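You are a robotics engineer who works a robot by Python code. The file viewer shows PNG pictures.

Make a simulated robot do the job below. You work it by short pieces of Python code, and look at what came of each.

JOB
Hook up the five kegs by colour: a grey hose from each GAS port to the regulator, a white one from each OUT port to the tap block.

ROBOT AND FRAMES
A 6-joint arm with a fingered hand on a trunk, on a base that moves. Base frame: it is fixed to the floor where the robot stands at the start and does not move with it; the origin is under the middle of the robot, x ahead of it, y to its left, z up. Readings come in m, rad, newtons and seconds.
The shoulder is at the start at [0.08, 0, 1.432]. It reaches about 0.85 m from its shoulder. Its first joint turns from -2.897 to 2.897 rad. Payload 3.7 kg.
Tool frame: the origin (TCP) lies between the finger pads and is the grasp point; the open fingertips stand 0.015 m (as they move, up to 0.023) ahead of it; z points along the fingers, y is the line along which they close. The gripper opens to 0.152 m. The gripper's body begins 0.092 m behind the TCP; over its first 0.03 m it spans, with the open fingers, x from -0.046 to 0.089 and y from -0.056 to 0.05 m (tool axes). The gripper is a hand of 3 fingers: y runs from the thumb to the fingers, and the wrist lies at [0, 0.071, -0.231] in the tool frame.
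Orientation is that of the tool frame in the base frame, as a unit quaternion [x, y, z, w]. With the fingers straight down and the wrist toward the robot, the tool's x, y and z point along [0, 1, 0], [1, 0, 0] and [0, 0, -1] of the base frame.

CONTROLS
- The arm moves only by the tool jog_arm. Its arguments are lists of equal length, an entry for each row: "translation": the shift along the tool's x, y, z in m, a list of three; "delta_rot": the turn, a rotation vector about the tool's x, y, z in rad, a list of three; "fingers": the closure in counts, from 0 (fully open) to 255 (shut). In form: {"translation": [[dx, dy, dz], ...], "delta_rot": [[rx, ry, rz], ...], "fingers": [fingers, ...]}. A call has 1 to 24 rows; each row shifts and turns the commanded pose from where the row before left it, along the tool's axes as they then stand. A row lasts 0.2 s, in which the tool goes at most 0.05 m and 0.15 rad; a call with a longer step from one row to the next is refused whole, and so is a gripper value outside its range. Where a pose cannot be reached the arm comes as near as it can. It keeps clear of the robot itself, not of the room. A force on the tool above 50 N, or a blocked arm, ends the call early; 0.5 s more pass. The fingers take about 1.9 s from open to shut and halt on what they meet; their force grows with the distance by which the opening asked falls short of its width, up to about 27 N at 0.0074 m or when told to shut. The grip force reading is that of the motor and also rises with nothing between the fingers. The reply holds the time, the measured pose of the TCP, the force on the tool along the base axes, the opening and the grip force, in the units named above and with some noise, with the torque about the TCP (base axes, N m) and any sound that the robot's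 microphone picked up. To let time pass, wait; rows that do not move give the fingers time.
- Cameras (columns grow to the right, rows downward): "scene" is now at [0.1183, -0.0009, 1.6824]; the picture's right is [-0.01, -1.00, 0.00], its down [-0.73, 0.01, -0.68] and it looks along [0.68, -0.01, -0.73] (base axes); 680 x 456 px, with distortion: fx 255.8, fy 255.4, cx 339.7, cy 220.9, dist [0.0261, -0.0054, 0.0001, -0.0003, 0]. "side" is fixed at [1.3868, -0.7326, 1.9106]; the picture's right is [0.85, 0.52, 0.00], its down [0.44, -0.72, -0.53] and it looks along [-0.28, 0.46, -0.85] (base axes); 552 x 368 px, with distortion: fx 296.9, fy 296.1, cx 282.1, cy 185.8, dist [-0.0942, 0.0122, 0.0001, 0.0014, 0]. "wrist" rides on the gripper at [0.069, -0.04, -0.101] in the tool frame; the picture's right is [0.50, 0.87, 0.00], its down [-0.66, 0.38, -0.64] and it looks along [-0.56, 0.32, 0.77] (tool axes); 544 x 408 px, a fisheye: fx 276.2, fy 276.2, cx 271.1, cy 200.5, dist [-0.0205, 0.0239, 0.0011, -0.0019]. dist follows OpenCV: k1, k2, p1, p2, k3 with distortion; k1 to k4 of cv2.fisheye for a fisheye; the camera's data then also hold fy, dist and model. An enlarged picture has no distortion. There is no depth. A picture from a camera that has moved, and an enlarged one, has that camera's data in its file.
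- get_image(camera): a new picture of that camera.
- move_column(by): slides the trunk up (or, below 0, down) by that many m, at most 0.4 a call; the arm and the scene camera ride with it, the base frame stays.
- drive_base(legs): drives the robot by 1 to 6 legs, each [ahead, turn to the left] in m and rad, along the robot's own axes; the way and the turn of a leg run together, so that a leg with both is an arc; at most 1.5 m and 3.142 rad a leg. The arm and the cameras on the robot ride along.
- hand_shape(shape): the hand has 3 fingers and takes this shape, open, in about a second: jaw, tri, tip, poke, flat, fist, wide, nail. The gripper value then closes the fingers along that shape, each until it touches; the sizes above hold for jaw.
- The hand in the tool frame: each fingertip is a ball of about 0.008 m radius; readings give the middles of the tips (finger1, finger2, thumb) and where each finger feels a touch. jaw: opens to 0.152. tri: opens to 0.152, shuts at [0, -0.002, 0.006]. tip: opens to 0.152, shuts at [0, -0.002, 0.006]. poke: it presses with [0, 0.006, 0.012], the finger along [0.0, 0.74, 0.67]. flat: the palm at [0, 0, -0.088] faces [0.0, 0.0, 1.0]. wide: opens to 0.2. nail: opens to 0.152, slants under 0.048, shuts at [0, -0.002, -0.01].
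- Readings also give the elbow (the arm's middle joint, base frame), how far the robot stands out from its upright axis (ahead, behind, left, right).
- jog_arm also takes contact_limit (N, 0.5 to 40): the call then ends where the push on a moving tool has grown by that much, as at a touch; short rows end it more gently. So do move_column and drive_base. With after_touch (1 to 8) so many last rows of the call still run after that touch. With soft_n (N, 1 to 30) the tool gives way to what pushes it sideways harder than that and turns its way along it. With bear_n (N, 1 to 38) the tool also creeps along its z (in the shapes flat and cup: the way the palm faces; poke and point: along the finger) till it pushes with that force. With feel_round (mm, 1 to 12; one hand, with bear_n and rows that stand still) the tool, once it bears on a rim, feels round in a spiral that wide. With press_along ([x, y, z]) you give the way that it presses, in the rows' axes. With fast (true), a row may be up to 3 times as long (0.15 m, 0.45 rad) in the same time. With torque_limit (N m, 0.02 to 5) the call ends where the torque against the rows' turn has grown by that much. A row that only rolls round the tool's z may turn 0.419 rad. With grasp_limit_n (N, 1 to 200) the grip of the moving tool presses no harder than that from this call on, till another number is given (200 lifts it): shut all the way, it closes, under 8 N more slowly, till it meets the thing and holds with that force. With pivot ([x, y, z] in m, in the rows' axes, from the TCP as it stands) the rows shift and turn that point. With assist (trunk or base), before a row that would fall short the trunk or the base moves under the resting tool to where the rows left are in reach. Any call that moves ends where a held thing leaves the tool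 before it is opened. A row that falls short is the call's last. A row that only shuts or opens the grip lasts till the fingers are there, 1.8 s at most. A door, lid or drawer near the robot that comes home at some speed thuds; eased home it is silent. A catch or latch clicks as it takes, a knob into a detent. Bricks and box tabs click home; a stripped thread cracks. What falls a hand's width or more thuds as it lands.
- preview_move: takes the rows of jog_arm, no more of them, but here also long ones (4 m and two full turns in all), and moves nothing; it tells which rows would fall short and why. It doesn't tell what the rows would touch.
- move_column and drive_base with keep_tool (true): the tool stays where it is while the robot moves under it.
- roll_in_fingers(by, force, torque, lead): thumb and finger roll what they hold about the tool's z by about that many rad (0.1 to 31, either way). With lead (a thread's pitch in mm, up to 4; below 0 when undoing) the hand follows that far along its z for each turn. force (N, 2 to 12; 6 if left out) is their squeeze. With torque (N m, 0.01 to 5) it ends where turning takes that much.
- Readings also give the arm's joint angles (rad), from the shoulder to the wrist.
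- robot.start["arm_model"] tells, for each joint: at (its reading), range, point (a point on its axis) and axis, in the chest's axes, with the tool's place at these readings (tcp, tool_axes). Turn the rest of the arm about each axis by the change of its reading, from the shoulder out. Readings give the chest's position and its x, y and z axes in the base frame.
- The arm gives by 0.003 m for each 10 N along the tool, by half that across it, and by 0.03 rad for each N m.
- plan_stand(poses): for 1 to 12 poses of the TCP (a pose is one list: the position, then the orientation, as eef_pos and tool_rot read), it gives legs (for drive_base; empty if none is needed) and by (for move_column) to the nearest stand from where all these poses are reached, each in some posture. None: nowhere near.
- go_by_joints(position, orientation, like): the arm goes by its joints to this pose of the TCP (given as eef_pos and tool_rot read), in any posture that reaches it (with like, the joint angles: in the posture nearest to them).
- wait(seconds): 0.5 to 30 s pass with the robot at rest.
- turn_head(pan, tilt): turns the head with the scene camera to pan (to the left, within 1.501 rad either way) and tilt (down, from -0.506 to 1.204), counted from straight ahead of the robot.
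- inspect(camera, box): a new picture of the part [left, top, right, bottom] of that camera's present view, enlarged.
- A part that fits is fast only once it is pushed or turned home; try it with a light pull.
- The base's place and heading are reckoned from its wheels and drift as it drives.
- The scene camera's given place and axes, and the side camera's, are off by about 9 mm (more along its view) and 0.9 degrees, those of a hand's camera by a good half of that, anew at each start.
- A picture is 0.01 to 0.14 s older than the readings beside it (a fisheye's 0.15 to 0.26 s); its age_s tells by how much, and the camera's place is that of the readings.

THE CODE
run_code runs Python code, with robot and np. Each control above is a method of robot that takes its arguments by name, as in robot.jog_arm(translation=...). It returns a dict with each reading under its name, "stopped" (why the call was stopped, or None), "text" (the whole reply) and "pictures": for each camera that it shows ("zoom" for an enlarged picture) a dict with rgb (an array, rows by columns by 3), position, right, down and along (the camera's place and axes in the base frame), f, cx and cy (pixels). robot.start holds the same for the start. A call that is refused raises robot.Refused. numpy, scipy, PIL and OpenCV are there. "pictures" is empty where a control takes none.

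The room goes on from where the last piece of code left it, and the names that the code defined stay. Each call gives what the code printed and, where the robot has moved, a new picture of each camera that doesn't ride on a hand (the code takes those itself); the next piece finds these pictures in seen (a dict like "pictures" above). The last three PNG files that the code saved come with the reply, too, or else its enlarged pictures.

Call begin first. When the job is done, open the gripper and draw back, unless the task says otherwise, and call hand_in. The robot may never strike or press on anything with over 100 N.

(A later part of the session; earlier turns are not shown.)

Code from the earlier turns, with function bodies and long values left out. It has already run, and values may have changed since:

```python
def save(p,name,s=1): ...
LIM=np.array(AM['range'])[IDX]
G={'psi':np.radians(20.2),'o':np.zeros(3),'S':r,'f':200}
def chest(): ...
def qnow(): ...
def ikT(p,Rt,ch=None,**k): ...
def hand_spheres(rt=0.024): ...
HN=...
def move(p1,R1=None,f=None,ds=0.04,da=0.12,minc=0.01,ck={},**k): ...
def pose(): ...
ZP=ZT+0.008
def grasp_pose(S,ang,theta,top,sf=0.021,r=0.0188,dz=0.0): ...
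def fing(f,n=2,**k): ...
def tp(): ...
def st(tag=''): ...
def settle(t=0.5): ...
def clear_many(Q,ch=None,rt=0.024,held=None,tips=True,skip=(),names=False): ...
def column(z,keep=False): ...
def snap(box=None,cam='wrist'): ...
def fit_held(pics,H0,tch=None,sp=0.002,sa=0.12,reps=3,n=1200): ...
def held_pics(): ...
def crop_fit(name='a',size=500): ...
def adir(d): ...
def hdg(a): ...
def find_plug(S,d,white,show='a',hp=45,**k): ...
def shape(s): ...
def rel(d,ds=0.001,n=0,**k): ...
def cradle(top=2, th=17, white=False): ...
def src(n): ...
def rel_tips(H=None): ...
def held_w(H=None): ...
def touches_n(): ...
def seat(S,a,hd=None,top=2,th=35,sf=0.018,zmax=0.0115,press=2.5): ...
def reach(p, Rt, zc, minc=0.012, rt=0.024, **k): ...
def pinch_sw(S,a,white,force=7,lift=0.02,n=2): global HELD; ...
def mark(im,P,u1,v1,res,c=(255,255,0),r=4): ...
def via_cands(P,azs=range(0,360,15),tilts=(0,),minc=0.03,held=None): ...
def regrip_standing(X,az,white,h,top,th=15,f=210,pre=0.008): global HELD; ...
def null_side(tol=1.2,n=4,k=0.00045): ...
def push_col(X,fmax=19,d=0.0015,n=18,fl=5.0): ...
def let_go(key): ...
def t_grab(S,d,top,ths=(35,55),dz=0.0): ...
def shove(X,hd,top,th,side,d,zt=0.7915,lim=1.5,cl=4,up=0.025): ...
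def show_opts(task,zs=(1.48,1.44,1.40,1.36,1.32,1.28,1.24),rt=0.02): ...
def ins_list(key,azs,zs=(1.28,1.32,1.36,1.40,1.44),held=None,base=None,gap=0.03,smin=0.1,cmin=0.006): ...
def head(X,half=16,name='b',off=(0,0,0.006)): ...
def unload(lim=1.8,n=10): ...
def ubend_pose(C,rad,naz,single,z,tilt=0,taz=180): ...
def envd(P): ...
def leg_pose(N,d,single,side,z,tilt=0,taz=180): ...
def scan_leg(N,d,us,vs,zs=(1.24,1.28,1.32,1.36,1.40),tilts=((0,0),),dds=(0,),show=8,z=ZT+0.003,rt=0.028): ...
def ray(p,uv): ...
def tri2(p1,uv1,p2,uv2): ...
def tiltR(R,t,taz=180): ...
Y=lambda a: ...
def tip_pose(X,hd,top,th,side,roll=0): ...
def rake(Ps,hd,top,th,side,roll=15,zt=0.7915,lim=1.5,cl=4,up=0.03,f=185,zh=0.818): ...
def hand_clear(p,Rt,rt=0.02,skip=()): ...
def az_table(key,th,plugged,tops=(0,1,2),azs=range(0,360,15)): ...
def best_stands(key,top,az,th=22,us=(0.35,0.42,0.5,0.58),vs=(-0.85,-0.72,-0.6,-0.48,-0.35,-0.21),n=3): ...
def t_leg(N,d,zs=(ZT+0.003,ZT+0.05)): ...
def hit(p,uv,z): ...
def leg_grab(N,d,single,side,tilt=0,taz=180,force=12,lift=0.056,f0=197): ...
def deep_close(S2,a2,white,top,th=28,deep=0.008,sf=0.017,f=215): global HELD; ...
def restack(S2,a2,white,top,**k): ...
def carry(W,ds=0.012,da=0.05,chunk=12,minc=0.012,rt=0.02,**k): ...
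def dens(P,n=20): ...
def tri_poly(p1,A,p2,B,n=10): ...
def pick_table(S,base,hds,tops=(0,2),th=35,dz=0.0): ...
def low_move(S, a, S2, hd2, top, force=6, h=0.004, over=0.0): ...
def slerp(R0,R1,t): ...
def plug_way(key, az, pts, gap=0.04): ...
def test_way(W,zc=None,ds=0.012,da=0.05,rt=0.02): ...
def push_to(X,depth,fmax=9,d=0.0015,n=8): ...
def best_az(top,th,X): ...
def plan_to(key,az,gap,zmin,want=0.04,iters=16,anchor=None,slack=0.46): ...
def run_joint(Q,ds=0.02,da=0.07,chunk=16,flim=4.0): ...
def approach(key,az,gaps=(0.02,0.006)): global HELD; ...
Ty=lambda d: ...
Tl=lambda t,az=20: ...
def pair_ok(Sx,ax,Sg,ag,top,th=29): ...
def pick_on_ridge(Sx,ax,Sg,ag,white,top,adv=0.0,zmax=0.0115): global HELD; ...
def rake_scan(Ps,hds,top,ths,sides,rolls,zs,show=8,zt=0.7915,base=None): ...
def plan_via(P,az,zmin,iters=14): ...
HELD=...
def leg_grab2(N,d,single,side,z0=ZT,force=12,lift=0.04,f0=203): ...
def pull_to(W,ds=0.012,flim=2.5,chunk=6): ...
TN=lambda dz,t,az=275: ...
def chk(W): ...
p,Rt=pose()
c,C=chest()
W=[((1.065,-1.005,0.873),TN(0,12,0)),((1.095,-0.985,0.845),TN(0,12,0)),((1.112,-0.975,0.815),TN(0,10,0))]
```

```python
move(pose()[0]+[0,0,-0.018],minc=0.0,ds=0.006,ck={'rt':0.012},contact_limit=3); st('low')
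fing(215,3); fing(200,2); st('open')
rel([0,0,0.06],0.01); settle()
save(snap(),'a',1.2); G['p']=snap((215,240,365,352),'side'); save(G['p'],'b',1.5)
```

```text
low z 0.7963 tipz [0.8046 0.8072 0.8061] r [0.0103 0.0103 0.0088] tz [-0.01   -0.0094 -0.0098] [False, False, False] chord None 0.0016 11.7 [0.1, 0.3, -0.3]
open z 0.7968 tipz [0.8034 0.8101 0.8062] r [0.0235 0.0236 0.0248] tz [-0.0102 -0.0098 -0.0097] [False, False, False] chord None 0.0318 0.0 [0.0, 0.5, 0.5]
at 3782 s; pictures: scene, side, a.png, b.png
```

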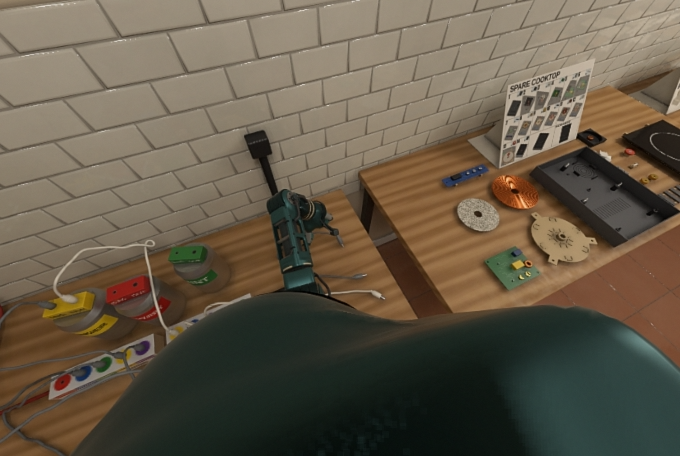

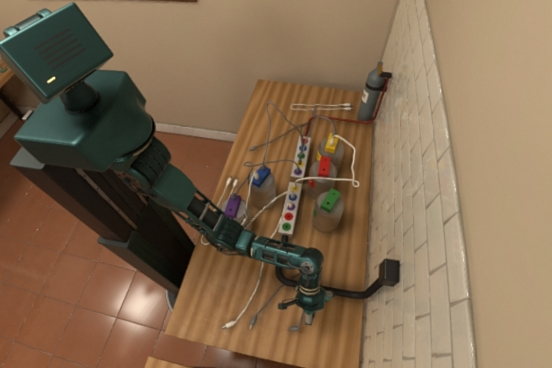

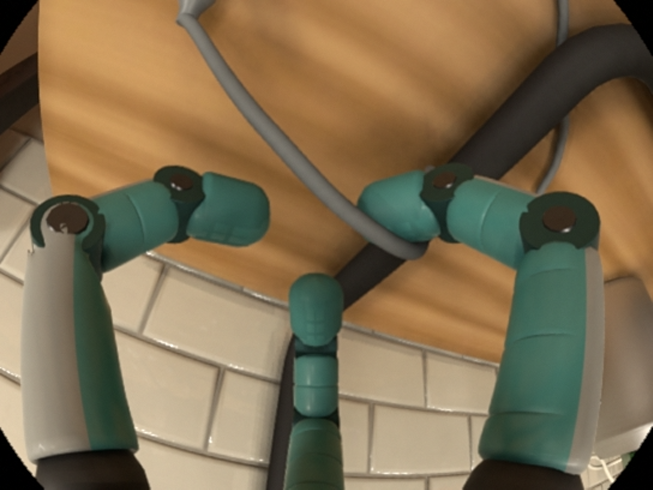

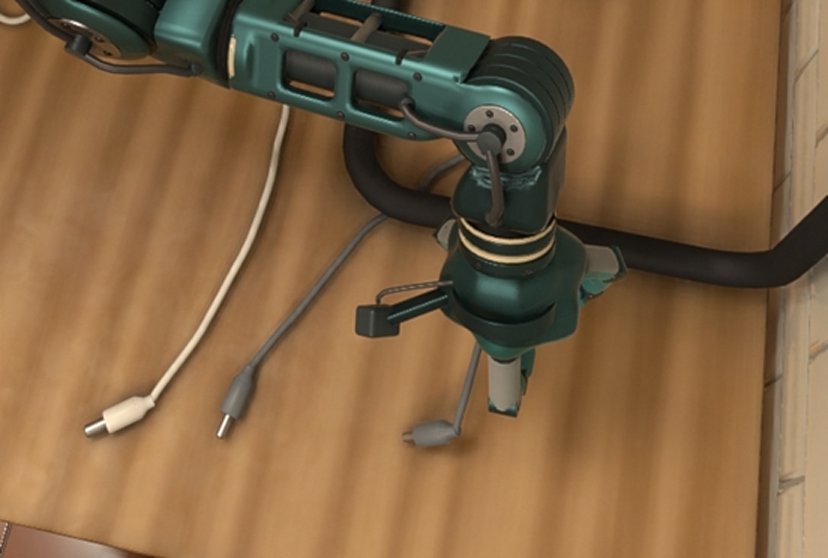

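```python
rel([0,0,-0.045],0.008,n=2,contact_limit=3); st('low')
fing(170,3); st('170'); a=snap()
rel([0,0,0.06],0.01); settle()
save(np.hstack([a['rgb'],snap()['rgb']]),'a',1.0); G['p']=snap((215,240,365,352),'side'); save(G['p'],'b',1.5)
```

```text
low z 0.8126 tipz [0.818  0.8258 0.822 ] r [0.026  0.0236 0.0248] tz [-0.0094 -0.0098 -0.0097] [False, False, False] chord None 0.0328 0.1 [0.1, 0.6, -0.5]
170 z 0.8128 tipz [0.8161 0.826  0.8202] r [0.034  0.0331 0.0338] tz [-0.0085 -0.0082 -0.0077] [False, False, False] chord None 0.0512 0.1 [0.1, -0.8, 0.4]
at 3788 s; pictures: scene, side, a.png, b.png
```

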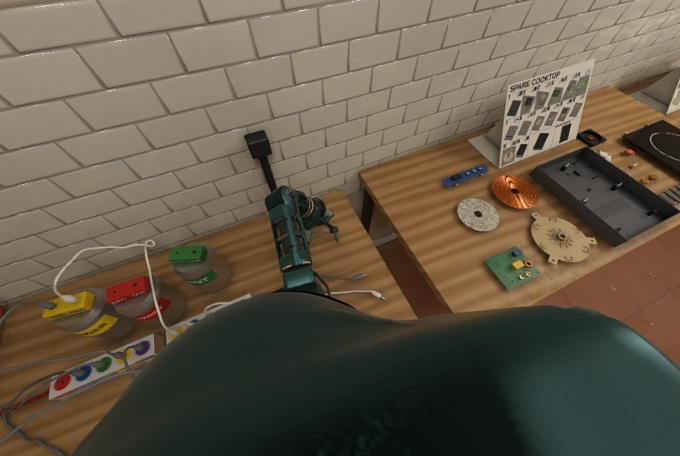

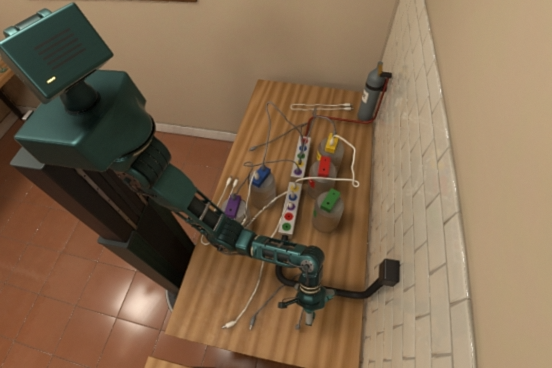

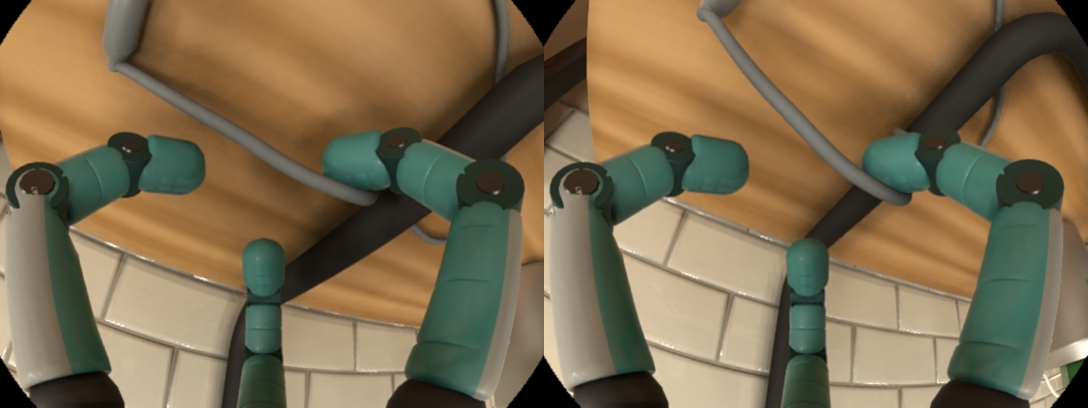

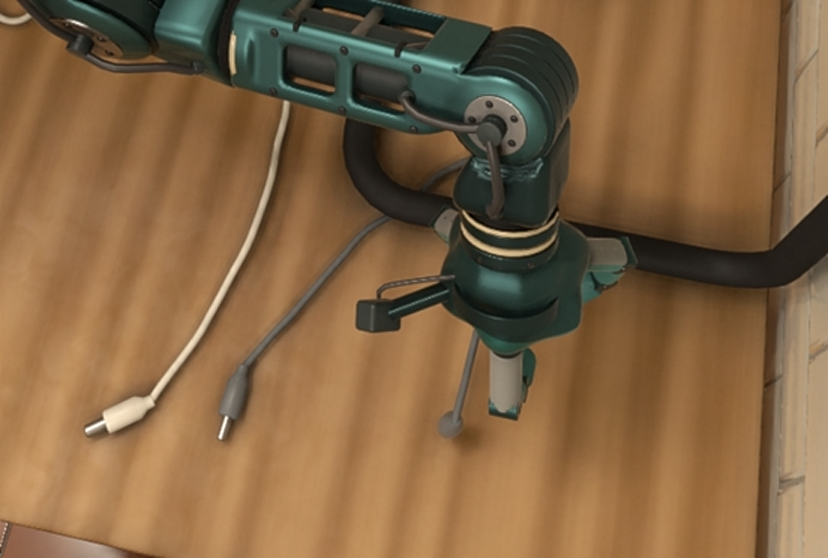

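```python
rel([0,-0.01,-0.032],0.008,n=2,contact_limit=3); st('low')
fing(120,3); st('120'); a=snap()
fing(60,3); st('60'); b=snap()
save(np.hstack([a['rgb'],b['rgb']]),'a',1.0); G['p']=snap((215,240,365,352),'side'); save(G['p'],'b',1.5)
```

```text
low z 0.8395 tipz [0.842  0.8528 0.8469] r [0.0327 0.0331 0.0338] tz [-0.0074 -0.0082 -0.0077] [False, False, False] chord None 0.0507 0.0 [-0.1, -0.3, 0.2]
120 z 0.8399 tipz [0.8265 0.8415 0.8341] r [0.0484 0.0485 0.0479] tz [0.0063 0.0061 0.0055] [False, False, False] chord None 0.0801 0.0 [-0.8, -0.1, 0.8]
60 z 0.8399 tipz [0.8229 0.8449 0.834 ] r [0.0655 0.0665 0.0665] tz [0.0074 0.0056 0.0056] [False, False, False] chord None 0.1128 0.0 [-0.1, 0.9, -0.6]
at 3793 s; pictures: scene, side, a.png, b.png
```

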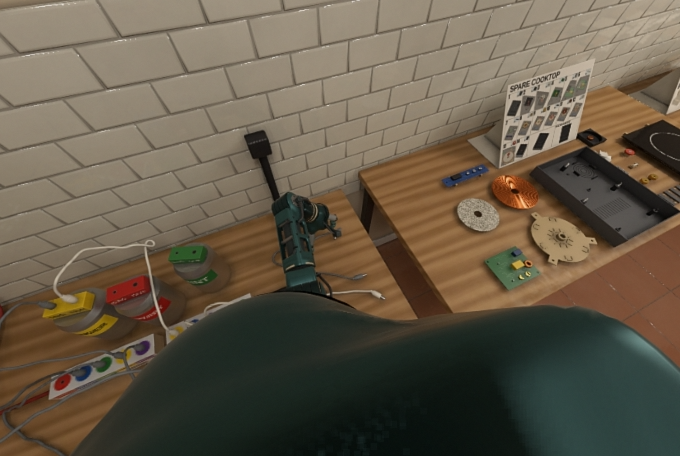

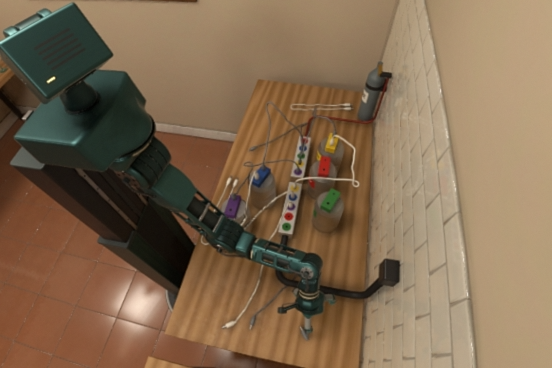

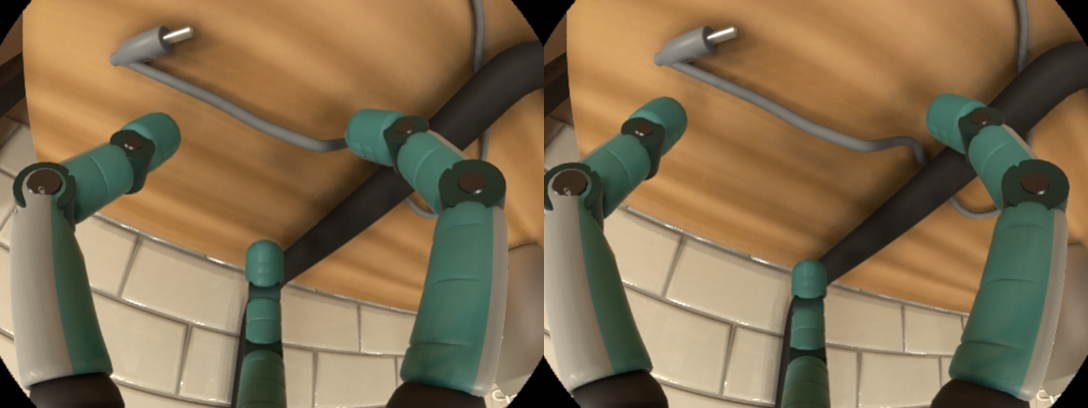

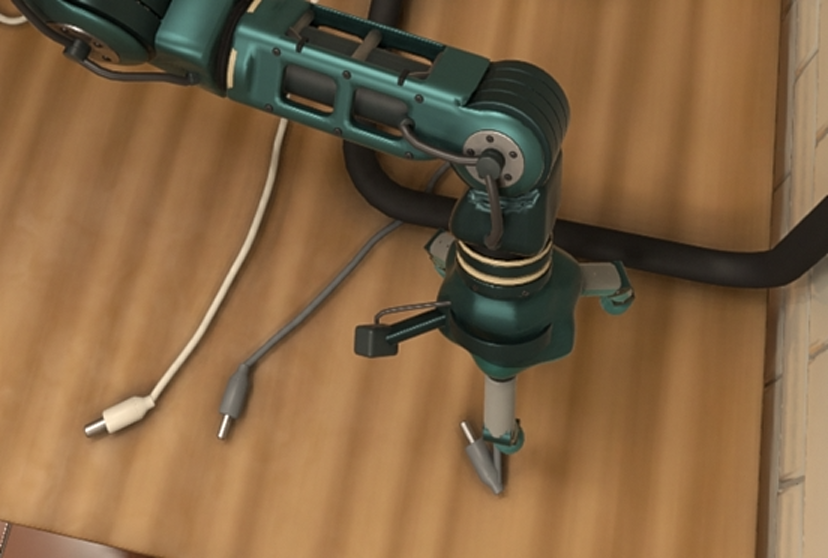

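```python
rel([0,0,0.05],0.012); shape('tri'); fing(208,3,grasp_limit_n=200)
p=G['p']
Sw=hit(p,(108/1.5,423/1.5),ZP); Rw=hit(p,(153/1.5,403/1.5),ZP); Sg=hit(p,(229/1.5,415/1.5),ZP); Rg_=hit(p,(245/1.5,367/1.5),ZP)
print(Sw.round(3),hdg(Sw-Rw),Sg.round(3),hdg(Sg-Rg_))
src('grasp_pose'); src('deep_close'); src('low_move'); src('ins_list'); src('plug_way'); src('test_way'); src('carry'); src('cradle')
c,C=chest()
for z in (1.20,1.24,1.28,1.32):
    ch=(np.array([c[0],c[1],z]),C)
    for S,h in ((Sw,215),(Sw,225),(Sg,252)):
        pp,RR=grasp_pose(S,np.radians(h),np.radians(35 if S is Sw else 29),0); Q=[q for q in ikT(pp,RR,ch) if q[4]<0]
        print(z,h,[q.round(2) for q in Q],clear_many(np.array(Q),ch,rt=0.02,tips=False,names=True,skip=('table',)) if Q else '')
```

```text
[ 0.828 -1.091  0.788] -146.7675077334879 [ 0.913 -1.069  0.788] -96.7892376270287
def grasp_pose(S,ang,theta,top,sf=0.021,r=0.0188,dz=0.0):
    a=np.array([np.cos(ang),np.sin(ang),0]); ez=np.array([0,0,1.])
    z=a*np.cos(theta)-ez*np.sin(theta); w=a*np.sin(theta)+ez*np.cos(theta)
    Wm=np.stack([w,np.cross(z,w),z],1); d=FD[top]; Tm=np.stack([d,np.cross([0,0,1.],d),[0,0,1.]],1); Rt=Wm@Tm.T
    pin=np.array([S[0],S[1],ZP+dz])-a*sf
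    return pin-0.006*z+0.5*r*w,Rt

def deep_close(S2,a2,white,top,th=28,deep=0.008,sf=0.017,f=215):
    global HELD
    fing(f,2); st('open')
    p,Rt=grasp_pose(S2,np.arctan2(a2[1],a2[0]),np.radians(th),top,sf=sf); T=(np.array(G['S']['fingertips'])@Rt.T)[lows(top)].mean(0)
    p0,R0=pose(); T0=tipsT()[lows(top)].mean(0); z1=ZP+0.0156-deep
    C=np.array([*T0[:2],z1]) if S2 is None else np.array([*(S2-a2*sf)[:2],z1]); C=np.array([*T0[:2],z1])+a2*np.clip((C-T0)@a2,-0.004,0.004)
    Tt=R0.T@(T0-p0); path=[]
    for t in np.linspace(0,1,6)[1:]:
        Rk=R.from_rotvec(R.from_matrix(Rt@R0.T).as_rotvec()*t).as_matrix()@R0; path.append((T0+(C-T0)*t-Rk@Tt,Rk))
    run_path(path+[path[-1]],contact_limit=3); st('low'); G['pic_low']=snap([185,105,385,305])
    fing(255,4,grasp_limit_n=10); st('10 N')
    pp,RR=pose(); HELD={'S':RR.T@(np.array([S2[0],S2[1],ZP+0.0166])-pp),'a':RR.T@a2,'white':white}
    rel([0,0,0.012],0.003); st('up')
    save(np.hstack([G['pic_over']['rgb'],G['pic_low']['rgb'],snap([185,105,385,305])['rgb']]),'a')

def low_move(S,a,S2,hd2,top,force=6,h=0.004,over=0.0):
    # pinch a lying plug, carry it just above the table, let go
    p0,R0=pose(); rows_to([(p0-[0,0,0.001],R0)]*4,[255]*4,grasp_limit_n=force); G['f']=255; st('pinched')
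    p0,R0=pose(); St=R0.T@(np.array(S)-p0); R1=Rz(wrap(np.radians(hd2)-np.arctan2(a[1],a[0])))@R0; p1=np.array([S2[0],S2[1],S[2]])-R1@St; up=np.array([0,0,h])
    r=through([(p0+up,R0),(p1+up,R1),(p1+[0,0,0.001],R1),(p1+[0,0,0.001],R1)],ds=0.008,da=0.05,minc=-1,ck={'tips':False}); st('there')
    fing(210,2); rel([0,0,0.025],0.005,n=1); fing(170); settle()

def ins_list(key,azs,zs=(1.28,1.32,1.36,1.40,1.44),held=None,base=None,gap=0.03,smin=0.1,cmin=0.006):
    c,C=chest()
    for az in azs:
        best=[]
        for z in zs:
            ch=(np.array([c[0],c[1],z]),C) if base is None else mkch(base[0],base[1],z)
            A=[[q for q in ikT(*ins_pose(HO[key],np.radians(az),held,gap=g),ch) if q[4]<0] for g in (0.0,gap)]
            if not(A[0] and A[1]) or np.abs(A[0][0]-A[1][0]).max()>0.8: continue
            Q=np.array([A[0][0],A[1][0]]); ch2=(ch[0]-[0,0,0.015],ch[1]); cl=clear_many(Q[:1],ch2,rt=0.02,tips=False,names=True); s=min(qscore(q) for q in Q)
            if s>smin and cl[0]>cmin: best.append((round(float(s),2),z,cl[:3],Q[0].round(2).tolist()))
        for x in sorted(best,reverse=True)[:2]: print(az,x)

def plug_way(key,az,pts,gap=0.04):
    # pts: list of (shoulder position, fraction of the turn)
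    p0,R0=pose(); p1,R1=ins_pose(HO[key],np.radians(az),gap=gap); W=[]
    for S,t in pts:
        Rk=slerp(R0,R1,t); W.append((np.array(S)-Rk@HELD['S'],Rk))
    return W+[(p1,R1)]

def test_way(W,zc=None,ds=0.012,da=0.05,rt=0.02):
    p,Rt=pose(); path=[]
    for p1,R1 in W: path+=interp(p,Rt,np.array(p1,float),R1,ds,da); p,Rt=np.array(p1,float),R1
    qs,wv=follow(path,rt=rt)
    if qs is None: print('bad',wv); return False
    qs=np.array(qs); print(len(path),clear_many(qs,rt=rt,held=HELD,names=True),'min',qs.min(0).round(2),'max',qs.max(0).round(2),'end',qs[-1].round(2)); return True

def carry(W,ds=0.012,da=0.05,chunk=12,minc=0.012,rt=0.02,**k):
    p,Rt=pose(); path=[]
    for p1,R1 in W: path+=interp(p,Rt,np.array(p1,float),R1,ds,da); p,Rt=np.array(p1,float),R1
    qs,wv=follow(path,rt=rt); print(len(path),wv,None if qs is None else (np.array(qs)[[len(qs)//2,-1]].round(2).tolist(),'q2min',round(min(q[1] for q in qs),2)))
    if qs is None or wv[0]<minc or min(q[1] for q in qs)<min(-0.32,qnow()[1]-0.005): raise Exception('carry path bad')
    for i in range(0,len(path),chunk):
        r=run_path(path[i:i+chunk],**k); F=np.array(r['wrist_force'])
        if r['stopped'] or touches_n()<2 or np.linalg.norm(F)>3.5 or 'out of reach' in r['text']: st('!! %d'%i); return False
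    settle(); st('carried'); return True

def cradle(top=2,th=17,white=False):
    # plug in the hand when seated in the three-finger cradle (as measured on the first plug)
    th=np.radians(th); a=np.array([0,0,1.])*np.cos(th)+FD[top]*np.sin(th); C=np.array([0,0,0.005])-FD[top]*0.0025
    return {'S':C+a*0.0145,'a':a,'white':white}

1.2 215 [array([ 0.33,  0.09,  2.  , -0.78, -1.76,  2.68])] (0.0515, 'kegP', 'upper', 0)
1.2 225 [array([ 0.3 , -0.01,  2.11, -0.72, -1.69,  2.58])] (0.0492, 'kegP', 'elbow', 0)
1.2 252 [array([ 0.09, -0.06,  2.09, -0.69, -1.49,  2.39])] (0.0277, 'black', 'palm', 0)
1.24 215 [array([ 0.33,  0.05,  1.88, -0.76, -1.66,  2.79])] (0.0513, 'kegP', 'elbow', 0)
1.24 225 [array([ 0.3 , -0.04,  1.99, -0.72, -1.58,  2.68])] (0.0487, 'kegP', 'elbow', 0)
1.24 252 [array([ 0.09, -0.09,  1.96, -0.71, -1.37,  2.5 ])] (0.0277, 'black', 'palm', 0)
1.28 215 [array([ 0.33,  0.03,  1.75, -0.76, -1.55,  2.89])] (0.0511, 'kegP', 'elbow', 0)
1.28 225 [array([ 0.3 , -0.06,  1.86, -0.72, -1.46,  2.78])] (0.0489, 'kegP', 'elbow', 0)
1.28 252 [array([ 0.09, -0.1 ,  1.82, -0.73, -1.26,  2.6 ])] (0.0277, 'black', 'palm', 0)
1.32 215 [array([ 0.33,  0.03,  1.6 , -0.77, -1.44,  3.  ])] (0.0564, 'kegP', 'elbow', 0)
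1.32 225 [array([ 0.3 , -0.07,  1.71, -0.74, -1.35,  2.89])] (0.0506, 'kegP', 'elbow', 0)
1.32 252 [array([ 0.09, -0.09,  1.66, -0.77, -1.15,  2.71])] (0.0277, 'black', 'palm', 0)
at 3798 s; pictures: scene, side
```

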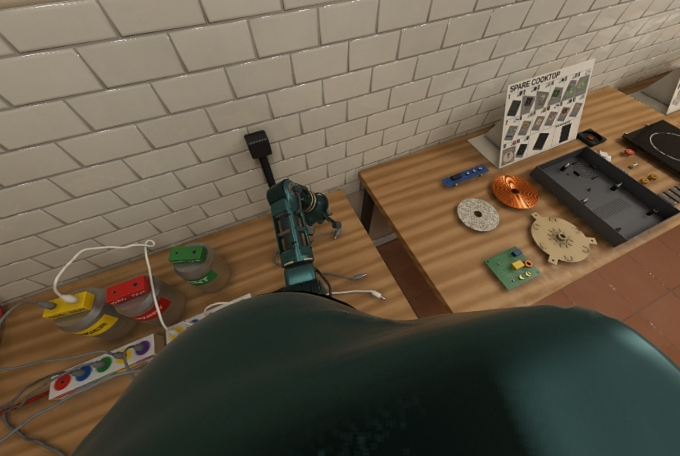

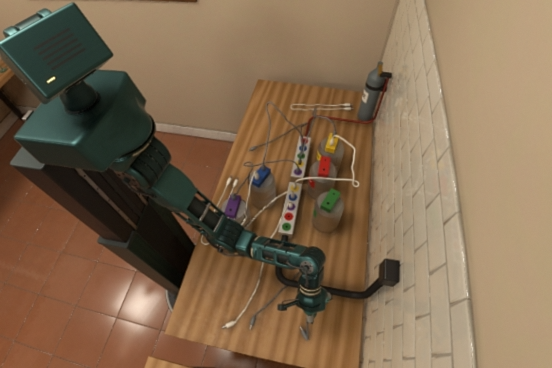

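```python
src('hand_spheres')
def plug_clear(p,Rt,S,a,rt=0.022):
    H=hand_spheres(rt); P=H[:,:3]@Rt.T+p; pts=[(S+a*t,r) for t,r in ((0.014,0.003),(0.006,0.003),(-0.004,0.008),(-0.012,0.008),(-0.02,0.008),(-0.028,0.004))]
    D=np.array([np.linalg.norm(P-x,axis=1)-H[:,3]-r for x,r in pts]); i=np.unravel_index(D.argmin(),D.shape); return round(float(D.min()),4),HN[i[1]],i[0]
for h in (200,205,213,220,225):
    print(h,plug_clear(*grasp_pose(Sw,np.radians(h),np.radians(35),0),Sg,adir(263)))
for b in (0.30,0.36,0.42):
    print('base',b); ins_list('Po',[180,200,220,240,260],zs=(1.36,1.40,1.44,1.48),held=cradle(0,white=True),base=(b,-0.84),smin=0.05)
```

```text
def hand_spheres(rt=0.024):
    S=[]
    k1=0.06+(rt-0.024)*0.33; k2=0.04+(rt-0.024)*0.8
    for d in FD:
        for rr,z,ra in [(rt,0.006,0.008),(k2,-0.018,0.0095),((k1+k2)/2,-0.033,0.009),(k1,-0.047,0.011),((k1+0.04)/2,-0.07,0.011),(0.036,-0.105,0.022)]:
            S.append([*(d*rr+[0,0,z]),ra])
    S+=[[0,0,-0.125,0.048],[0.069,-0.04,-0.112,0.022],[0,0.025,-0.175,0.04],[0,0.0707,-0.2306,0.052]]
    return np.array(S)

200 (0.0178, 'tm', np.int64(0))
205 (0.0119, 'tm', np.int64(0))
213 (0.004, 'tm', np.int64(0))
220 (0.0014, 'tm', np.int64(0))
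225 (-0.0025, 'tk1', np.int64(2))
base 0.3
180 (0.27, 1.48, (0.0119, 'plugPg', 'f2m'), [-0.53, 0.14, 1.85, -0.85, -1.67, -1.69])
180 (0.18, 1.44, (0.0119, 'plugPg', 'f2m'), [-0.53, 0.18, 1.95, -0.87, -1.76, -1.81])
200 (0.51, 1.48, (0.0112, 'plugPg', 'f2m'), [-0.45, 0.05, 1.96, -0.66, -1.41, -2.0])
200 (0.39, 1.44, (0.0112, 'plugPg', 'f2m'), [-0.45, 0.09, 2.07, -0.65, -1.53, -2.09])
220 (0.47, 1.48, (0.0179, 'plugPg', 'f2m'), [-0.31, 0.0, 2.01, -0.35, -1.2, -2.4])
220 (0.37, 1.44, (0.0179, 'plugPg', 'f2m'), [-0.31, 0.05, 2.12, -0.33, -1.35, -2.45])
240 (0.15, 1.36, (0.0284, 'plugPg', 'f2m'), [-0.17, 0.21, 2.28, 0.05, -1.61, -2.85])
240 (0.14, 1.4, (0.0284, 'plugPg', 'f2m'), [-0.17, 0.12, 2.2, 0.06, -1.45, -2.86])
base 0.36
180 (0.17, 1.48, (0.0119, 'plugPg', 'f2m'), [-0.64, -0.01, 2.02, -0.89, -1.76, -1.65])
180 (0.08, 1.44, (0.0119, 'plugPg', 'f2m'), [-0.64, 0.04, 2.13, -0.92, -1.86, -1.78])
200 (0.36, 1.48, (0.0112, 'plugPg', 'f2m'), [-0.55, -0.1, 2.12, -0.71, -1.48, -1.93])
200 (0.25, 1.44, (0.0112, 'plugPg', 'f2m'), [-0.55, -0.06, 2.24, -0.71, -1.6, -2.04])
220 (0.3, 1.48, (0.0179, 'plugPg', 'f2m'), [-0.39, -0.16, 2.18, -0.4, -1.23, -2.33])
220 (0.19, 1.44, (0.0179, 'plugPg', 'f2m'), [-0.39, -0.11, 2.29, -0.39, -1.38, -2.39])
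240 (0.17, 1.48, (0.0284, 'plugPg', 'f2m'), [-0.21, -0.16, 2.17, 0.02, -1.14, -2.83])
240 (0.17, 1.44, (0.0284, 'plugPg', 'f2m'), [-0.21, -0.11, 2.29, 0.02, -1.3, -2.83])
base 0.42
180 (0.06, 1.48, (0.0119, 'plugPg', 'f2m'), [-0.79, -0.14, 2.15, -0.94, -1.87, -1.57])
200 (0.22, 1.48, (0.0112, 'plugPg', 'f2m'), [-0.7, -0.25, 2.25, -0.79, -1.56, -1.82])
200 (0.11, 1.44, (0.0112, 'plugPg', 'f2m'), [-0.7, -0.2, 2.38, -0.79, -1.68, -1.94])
at 3798 s; pictures: none, as the robot has not moved
```

```python
print(LIM.round(2)); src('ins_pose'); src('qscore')
for b in (0.26,0.32,0.38):
    print('base',b); ins_list('Po',[260,270,280,290,300,320,340],zs=(1.32,1.36,1.40,1.44,1.48),held=cradle(0,white=True),base=(b,-0.84),smin=0.03,cmin=0.0)
```

```text
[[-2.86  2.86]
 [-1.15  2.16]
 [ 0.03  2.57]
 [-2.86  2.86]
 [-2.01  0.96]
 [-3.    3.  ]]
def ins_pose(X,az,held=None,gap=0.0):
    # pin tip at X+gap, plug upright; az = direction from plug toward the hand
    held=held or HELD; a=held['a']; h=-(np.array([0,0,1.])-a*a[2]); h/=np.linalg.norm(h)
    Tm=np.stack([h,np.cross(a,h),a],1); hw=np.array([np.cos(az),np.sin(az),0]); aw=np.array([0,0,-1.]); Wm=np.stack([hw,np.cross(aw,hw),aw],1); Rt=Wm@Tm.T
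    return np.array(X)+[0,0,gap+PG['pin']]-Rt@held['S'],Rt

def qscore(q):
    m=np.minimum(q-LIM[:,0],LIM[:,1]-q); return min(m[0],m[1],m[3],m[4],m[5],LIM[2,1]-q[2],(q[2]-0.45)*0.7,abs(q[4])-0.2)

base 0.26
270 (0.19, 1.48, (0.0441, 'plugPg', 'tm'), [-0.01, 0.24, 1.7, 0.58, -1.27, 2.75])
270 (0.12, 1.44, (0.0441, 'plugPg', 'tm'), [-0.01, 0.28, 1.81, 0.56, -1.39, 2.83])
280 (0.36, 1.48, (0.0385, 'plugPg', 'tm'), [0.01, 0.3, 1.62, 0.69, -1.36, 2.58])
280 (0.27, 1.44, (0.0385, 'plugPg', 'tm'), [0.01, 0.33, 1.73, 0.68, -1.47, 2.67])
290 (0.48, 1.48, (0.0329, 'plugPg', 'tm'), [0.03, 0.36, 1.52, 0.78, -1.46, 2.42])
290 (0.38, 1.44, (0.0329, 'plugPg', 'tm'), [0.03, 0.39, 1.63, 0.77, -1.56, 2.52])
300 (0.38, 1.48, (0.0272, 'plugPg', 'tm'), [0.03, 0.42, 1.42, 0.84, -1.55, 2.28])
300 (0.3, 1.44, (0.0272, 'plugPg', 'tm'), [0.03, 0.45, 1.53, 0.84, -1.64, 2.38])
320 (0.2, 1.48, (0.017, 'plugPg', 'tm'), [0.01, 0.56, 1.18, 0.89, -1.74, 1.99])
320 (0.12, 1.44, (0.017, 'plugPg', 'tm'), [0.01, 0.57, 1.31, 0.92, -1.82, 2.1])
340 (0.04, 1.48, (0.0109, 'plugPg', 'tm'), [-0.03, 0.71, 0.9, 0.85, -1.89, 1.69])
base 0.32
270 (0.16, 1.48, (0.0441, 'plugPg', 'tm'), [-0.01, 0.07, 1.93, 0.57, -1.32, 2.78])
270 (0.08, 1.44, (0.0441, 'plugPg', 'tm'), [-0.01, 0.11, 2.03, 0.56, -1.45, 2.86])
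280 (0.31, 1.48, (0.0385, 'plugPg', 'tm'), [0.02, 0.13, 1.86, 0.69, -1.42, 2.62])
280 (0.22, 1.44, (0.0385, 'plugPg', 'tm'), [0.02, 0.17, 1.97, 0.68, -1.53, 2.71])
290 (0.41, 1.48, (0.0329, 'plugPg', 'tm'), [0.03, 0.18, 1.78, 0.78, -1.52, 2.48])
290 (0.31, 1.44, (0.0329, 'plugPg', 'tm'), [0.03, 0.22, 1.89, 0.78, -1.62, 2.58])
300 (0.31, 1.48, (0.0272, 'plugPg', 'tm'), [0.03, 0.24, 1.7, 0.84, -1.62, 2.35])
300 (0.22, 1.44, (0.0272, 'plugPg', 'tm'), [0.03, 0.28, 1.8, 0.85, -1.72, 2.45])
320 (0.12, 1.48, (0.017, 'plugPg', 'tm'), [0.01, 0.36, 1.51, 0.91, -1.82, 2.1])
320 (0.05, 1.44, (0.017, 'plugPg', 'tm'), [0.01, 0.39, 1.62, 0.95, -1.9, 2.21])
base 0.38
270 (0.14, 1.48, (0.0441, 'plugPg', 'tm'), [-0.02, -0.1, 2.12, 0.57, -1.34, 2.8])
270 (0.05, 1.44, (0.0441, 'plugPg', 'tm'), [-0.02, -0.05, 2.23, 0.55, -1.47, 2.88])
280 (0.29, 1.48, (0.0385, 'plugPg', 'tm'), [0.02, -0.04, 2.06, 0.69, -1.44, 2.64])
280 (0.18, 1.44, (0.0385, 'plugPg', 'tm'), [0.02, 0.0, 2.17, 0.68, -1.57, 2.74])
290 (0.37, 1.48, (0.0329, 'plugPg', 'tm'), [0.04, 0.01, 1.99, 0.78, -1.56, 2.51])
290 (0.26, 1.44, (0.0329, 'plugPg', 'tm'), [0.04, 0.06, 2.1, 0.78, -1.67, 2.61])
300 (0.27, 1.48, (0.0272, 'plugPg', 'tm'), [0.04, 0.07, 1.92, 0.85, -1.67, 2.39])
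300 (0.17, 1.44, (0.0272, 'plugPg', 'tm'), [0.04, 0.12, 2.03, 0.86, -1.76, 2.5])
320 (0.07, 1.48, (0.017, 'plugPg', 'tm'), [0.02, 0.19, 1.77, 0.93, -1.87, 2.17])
at 3798 s; pictures: none, as the robot has not moved
```

```python
G['top']=0; G['canopy']=True
p,Rt=grasp_pose(Sw,np.radians(210),np.radians(35),0)
try:
    reach(p+[0,0,0.06],Rt,1.22)
    print(qnow().round(2))
    Sw,aw,Sg,ag=None,None,Sg,None
finally:
    G['canopy']=False
save(snap(),'a',1.3)
```

```text
posture [[0.35, 0.18, 2.04, -0.83, -1.9, 2.62]]
[ 0.36  0.19  2.04 -0.83 -1.91  2.61]
at 3811 s; pictures: scene, side, a.png
```

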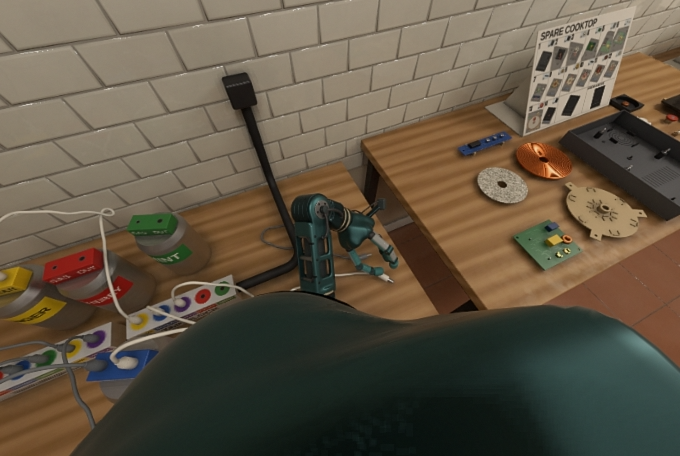

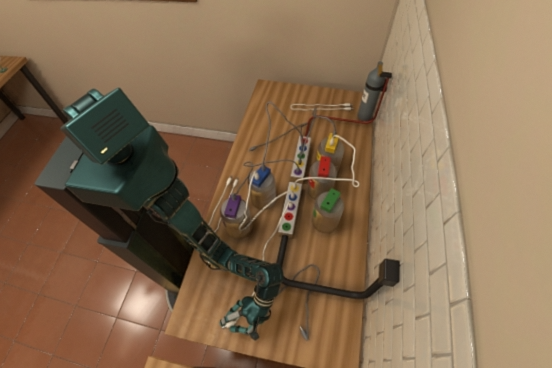

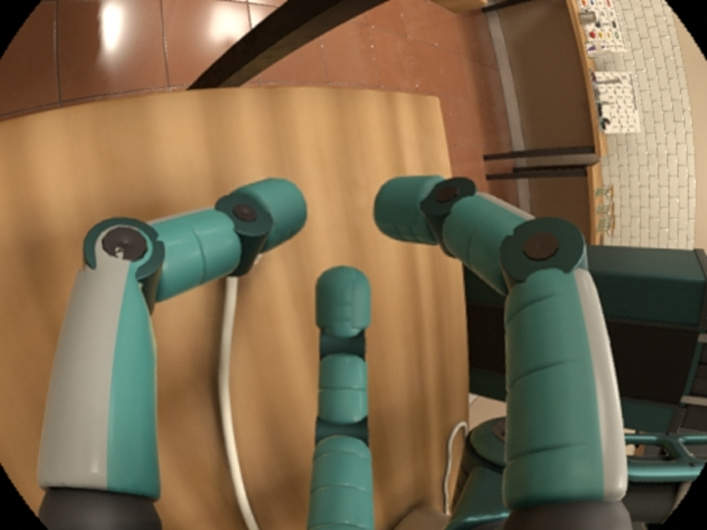

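```python
fing(110,3); 
p,Rt=grasp_pose(np.array([0.828,-1.091,ZP]),np.radians(215),np.radians(42),0); move(p+[0.01,-0.02,0.06],Rt,ck={'rt':0.05}); settle()
a=snap(); Sw,aw=find_plug((0.828,-1.091),213,True,show='b')
save(a,'a',1.3)
```

```text
plug [ 0.8257 -1.0909  0.788 ] -145.2 0.805
at 3814 s; pictures: scene, side, b.png, a.png
```

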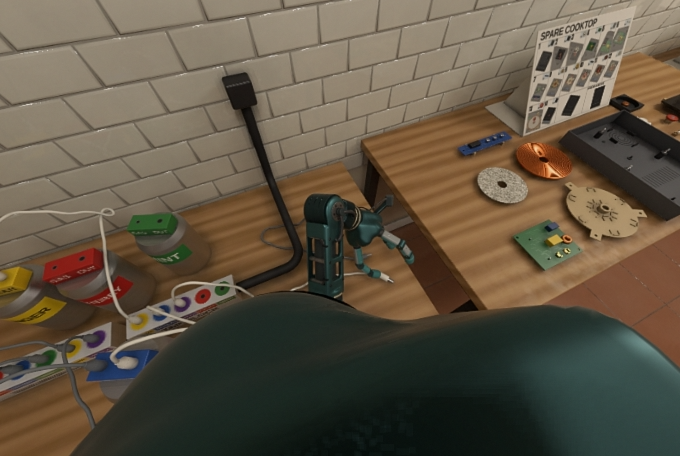

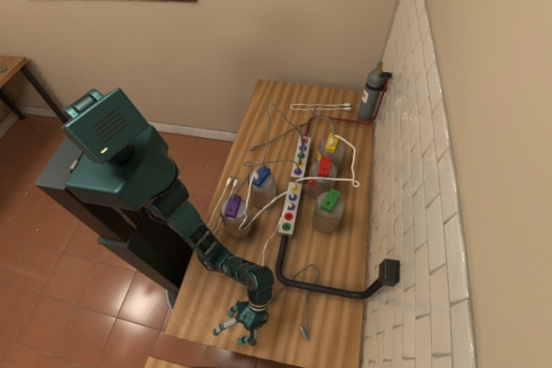

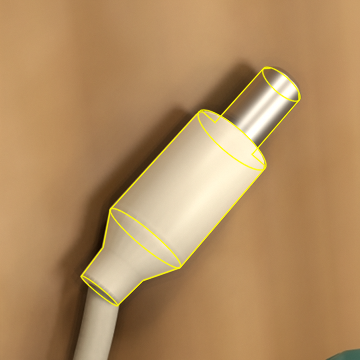

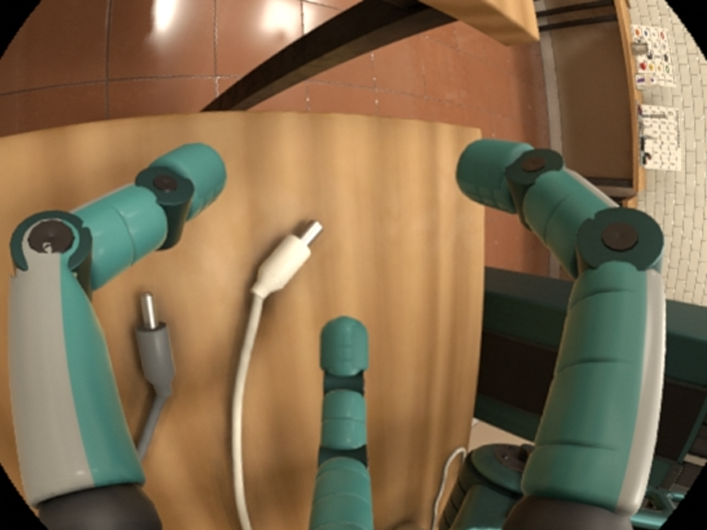

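```python
Sg,ag=find_plug((0.911,-1.069),270,False,show='b',sa=0.2)
for h in (205,210,215): print(h,plug_clear(*grasp_pose(Sw,np.radians(h),np.radians(35),0),Sg,ag))
pair_ok(Sw,adir(208),Sg,ag,0)
```

```text
plug [ 0.9115 -1.0712  0.7895] -96.1 0.653
205 (0.0108, 'tk1', np.int64(0))
210 (0.0052, 'tk1', np.int64(0))
215 (0.0014, 'tk1', np.int64(0))
pair 0.18 (0.0311, 'self', 'elbow', 3) [ 0.37  0.12  1.87 -0.8  -1.76  2.8 ] [ 0.13 -0.2   2.18 -0.56 -1.32  2.24]
at 3814 s; pictures: b.png
```

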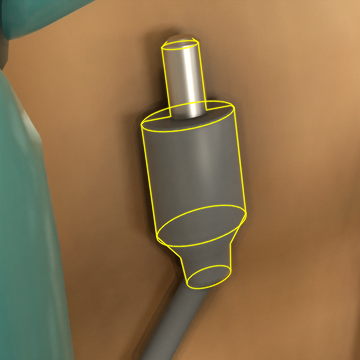

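```python
def pick2(Sx,ax,Sg,ag,white,top,hd=None,adv=0.0,zmax=0.0115):
    global HELD
    if not seat(Sx,ax,hd=hd,top=top,sf=0.018,zmax=zmax): return False
    pinch_sw(Sx,ax,white,force=6,lift=0.021,n=1)
    if touches_n()<2: return False
    restack(Sg+ag*adv,ag,white,top,th=29,deep=0.008,sf=0.019)
    if touches_n()<2: return False
    H=fit_held(held_pics()[:1],HELD,tp(),sa=0.25); rel_tips(H); HELD=H; crop_fit('b'); return True
print(pick2(Sw,aw,Sg,ag,True,0,hd=208))
```

```text
208 z 0.8014 tipz [0.8156 0.7883 0.7888] r [0.0216 0.0219 0.0218] tz [0.0061 0.0066 0.0061] [False, False, True] chord None 0.0272 0.1 [-0.1, 0.3, 2.4]
219 z 0.8 tipz [0.8118 0.7883 0.7894] r [0.0182 0.0198 0.0201] tz [0.0056 0.0055 0.0059] [False, False, True] chord None 0.0217 0.0 [0.3, -0.7, 3.7]
pinched z 0.7989 tipz [0.8005 0.7885 0.7894] r [0.0068 0.0181 0.0147] tz [0.007  0.0052 0.0056] [True, True, True] chord 18.2 0.0123 6.1 [-0.6, -0.1, 2.7]
lifted z 0.8194 tipz [0.8215 0.809  0.81  ] r [0.0059 0.0181 0.0147] tz [0.0047 0.0052 0.0056] [True, True, True] chord 15.4 0.0128 4.4 [-0.2, -0.1, -0.1]
held [-1.6  0.3 20.8] [0.449 0.262 0.854] th 31.3 score 0.559 off []
tips (behind shoulder, left, up) mm [[10.1, 0.8, 14.4], [17.4, -14.7, 1.4], [16.4, 13.6, 2.4]]
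over twin z 0.8166 tipz [0.8202 0.8057 0.8085] r [0.0071 0.0181 0.0134] tz [0.0048 0.0052 0.006 ] [True, True, True] chord 14.8 0.0123 4.3 [0.1, 0.8, 0.2]
open z 0.8174 tipz [0.8305 0.8053 0.806 ] r [0.0194 0.0198 0.0203] tz [0.0066 0.0055 0.0061] [False, False, False] chord None 0.0241 0.1 [-0.5, 0.3, 0.5]
low z 0.8073 tipz [0.8211 0.7958 0.7954] r [0.0194 0.0198 0.0203] tz [0.0066 0.0055 0.0061] [False, False, False] chord None 0.0236 0.0 [0.4, -0.4, 0.5]
10 N z 0.8077 tipz [0.8157 0.7981 0.7989] r [0.0128 0.0145 0.0147] tz [0.0064 0.0064 0.0057] [True, True, True] chord 16.1 0.0122 7.1 [-0.2, 0.5, 0.5]
up z 0.8196 tipz [0.8277 0.8101 0.8109] r [0.0128 0.0145 0.0147] tz [0.0064 0.0064 0.0057] [True, True, True] chord 13.9 0.0124 7.0 [-0.5, -0.2, -0.8]
held [ 7.6  3.8 27.5] [0.407 0.211 0.889] th 27.3 score 0.425 off []
tips (behind shoulder, left, up) mm [[16.8, -0.1, 13.5], [26.3, -12.5, -4.2], [26.2, 13.0, -3.8]]
True
at 3837 s; pictures: scene, side, a.png, b.png
```

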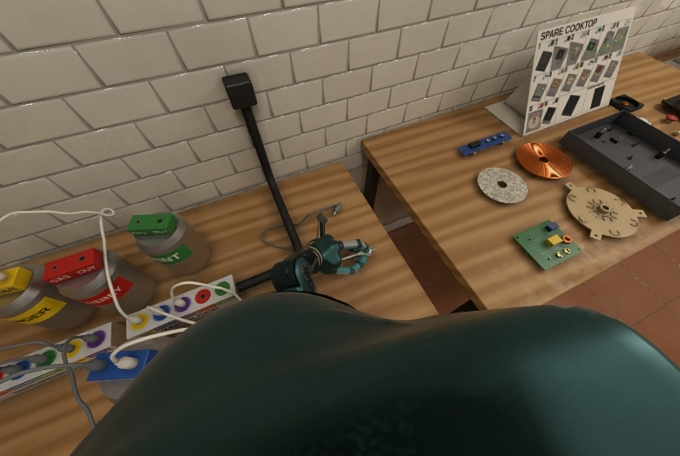

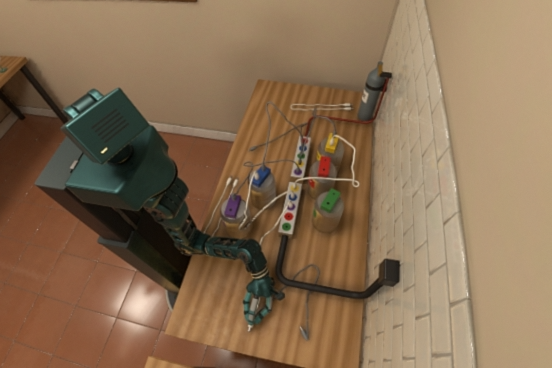

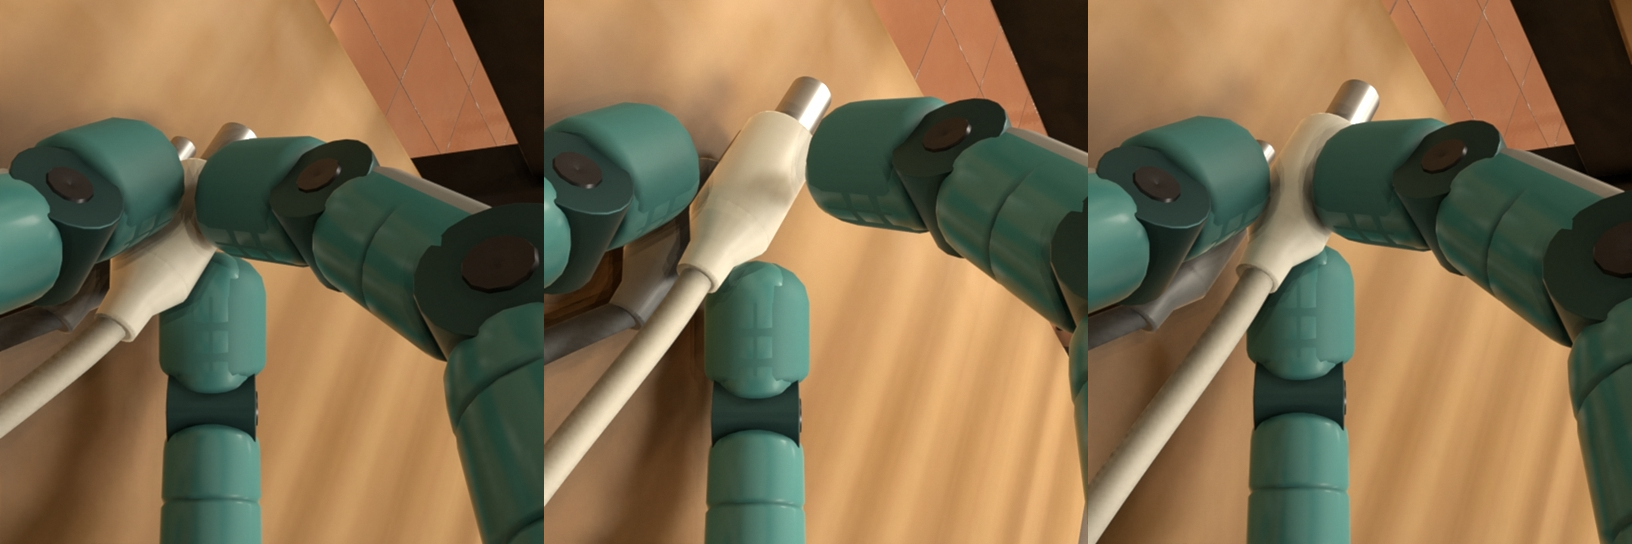

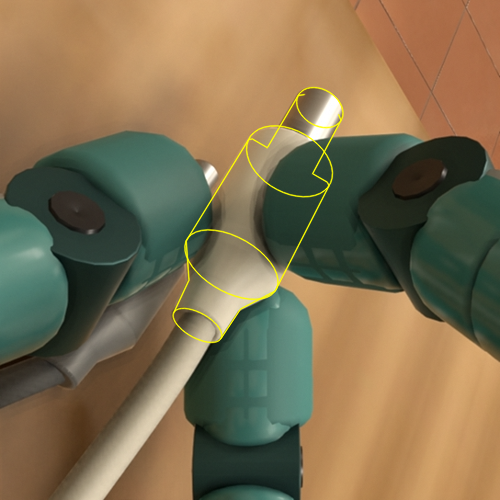

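```python
fing(255,5,grasp_limit_n=200); st('full'); settle(2.0); st('wait')
H=fit_held(held_pics()[:1],HELD,tp(),sa=0.25); rel_tips(H); HELD=H; crop_fit('b'); head(held_w()[0],14,'a',off=(0,0,0))
```

```text
full z 0.8198 tipz [0.8257 0.8107 0.811 ] r [0.0095 0.0144 0.0141] tz [0.0048 0.0059 0.0063] [True, True, True] chord 13.9 0.0118 18.8 [0.6, -0.2, -1.2]
wait z 0.8197 tipz [0.8257 0.8107 0.8109] r [0.0095 0.0144 0.0141] tz [0.0048 0.0059 0.0063] [True, True, True] chord 14.7 0.0119 19.2 [0.0, 0.4, -0.3]
held [ 6.8  2.6 27.9] [0.405 0.168 0.899] th 26.0 score 0.486 off []
tips (behind shoulder, left, up) mm [[19.8, 0.8, 12.1], [26.8, -12.3, -2.9], [24.8, 12.7, -3.4]]
at 3840 s; pictures: scene, side, b.png, a.png
```

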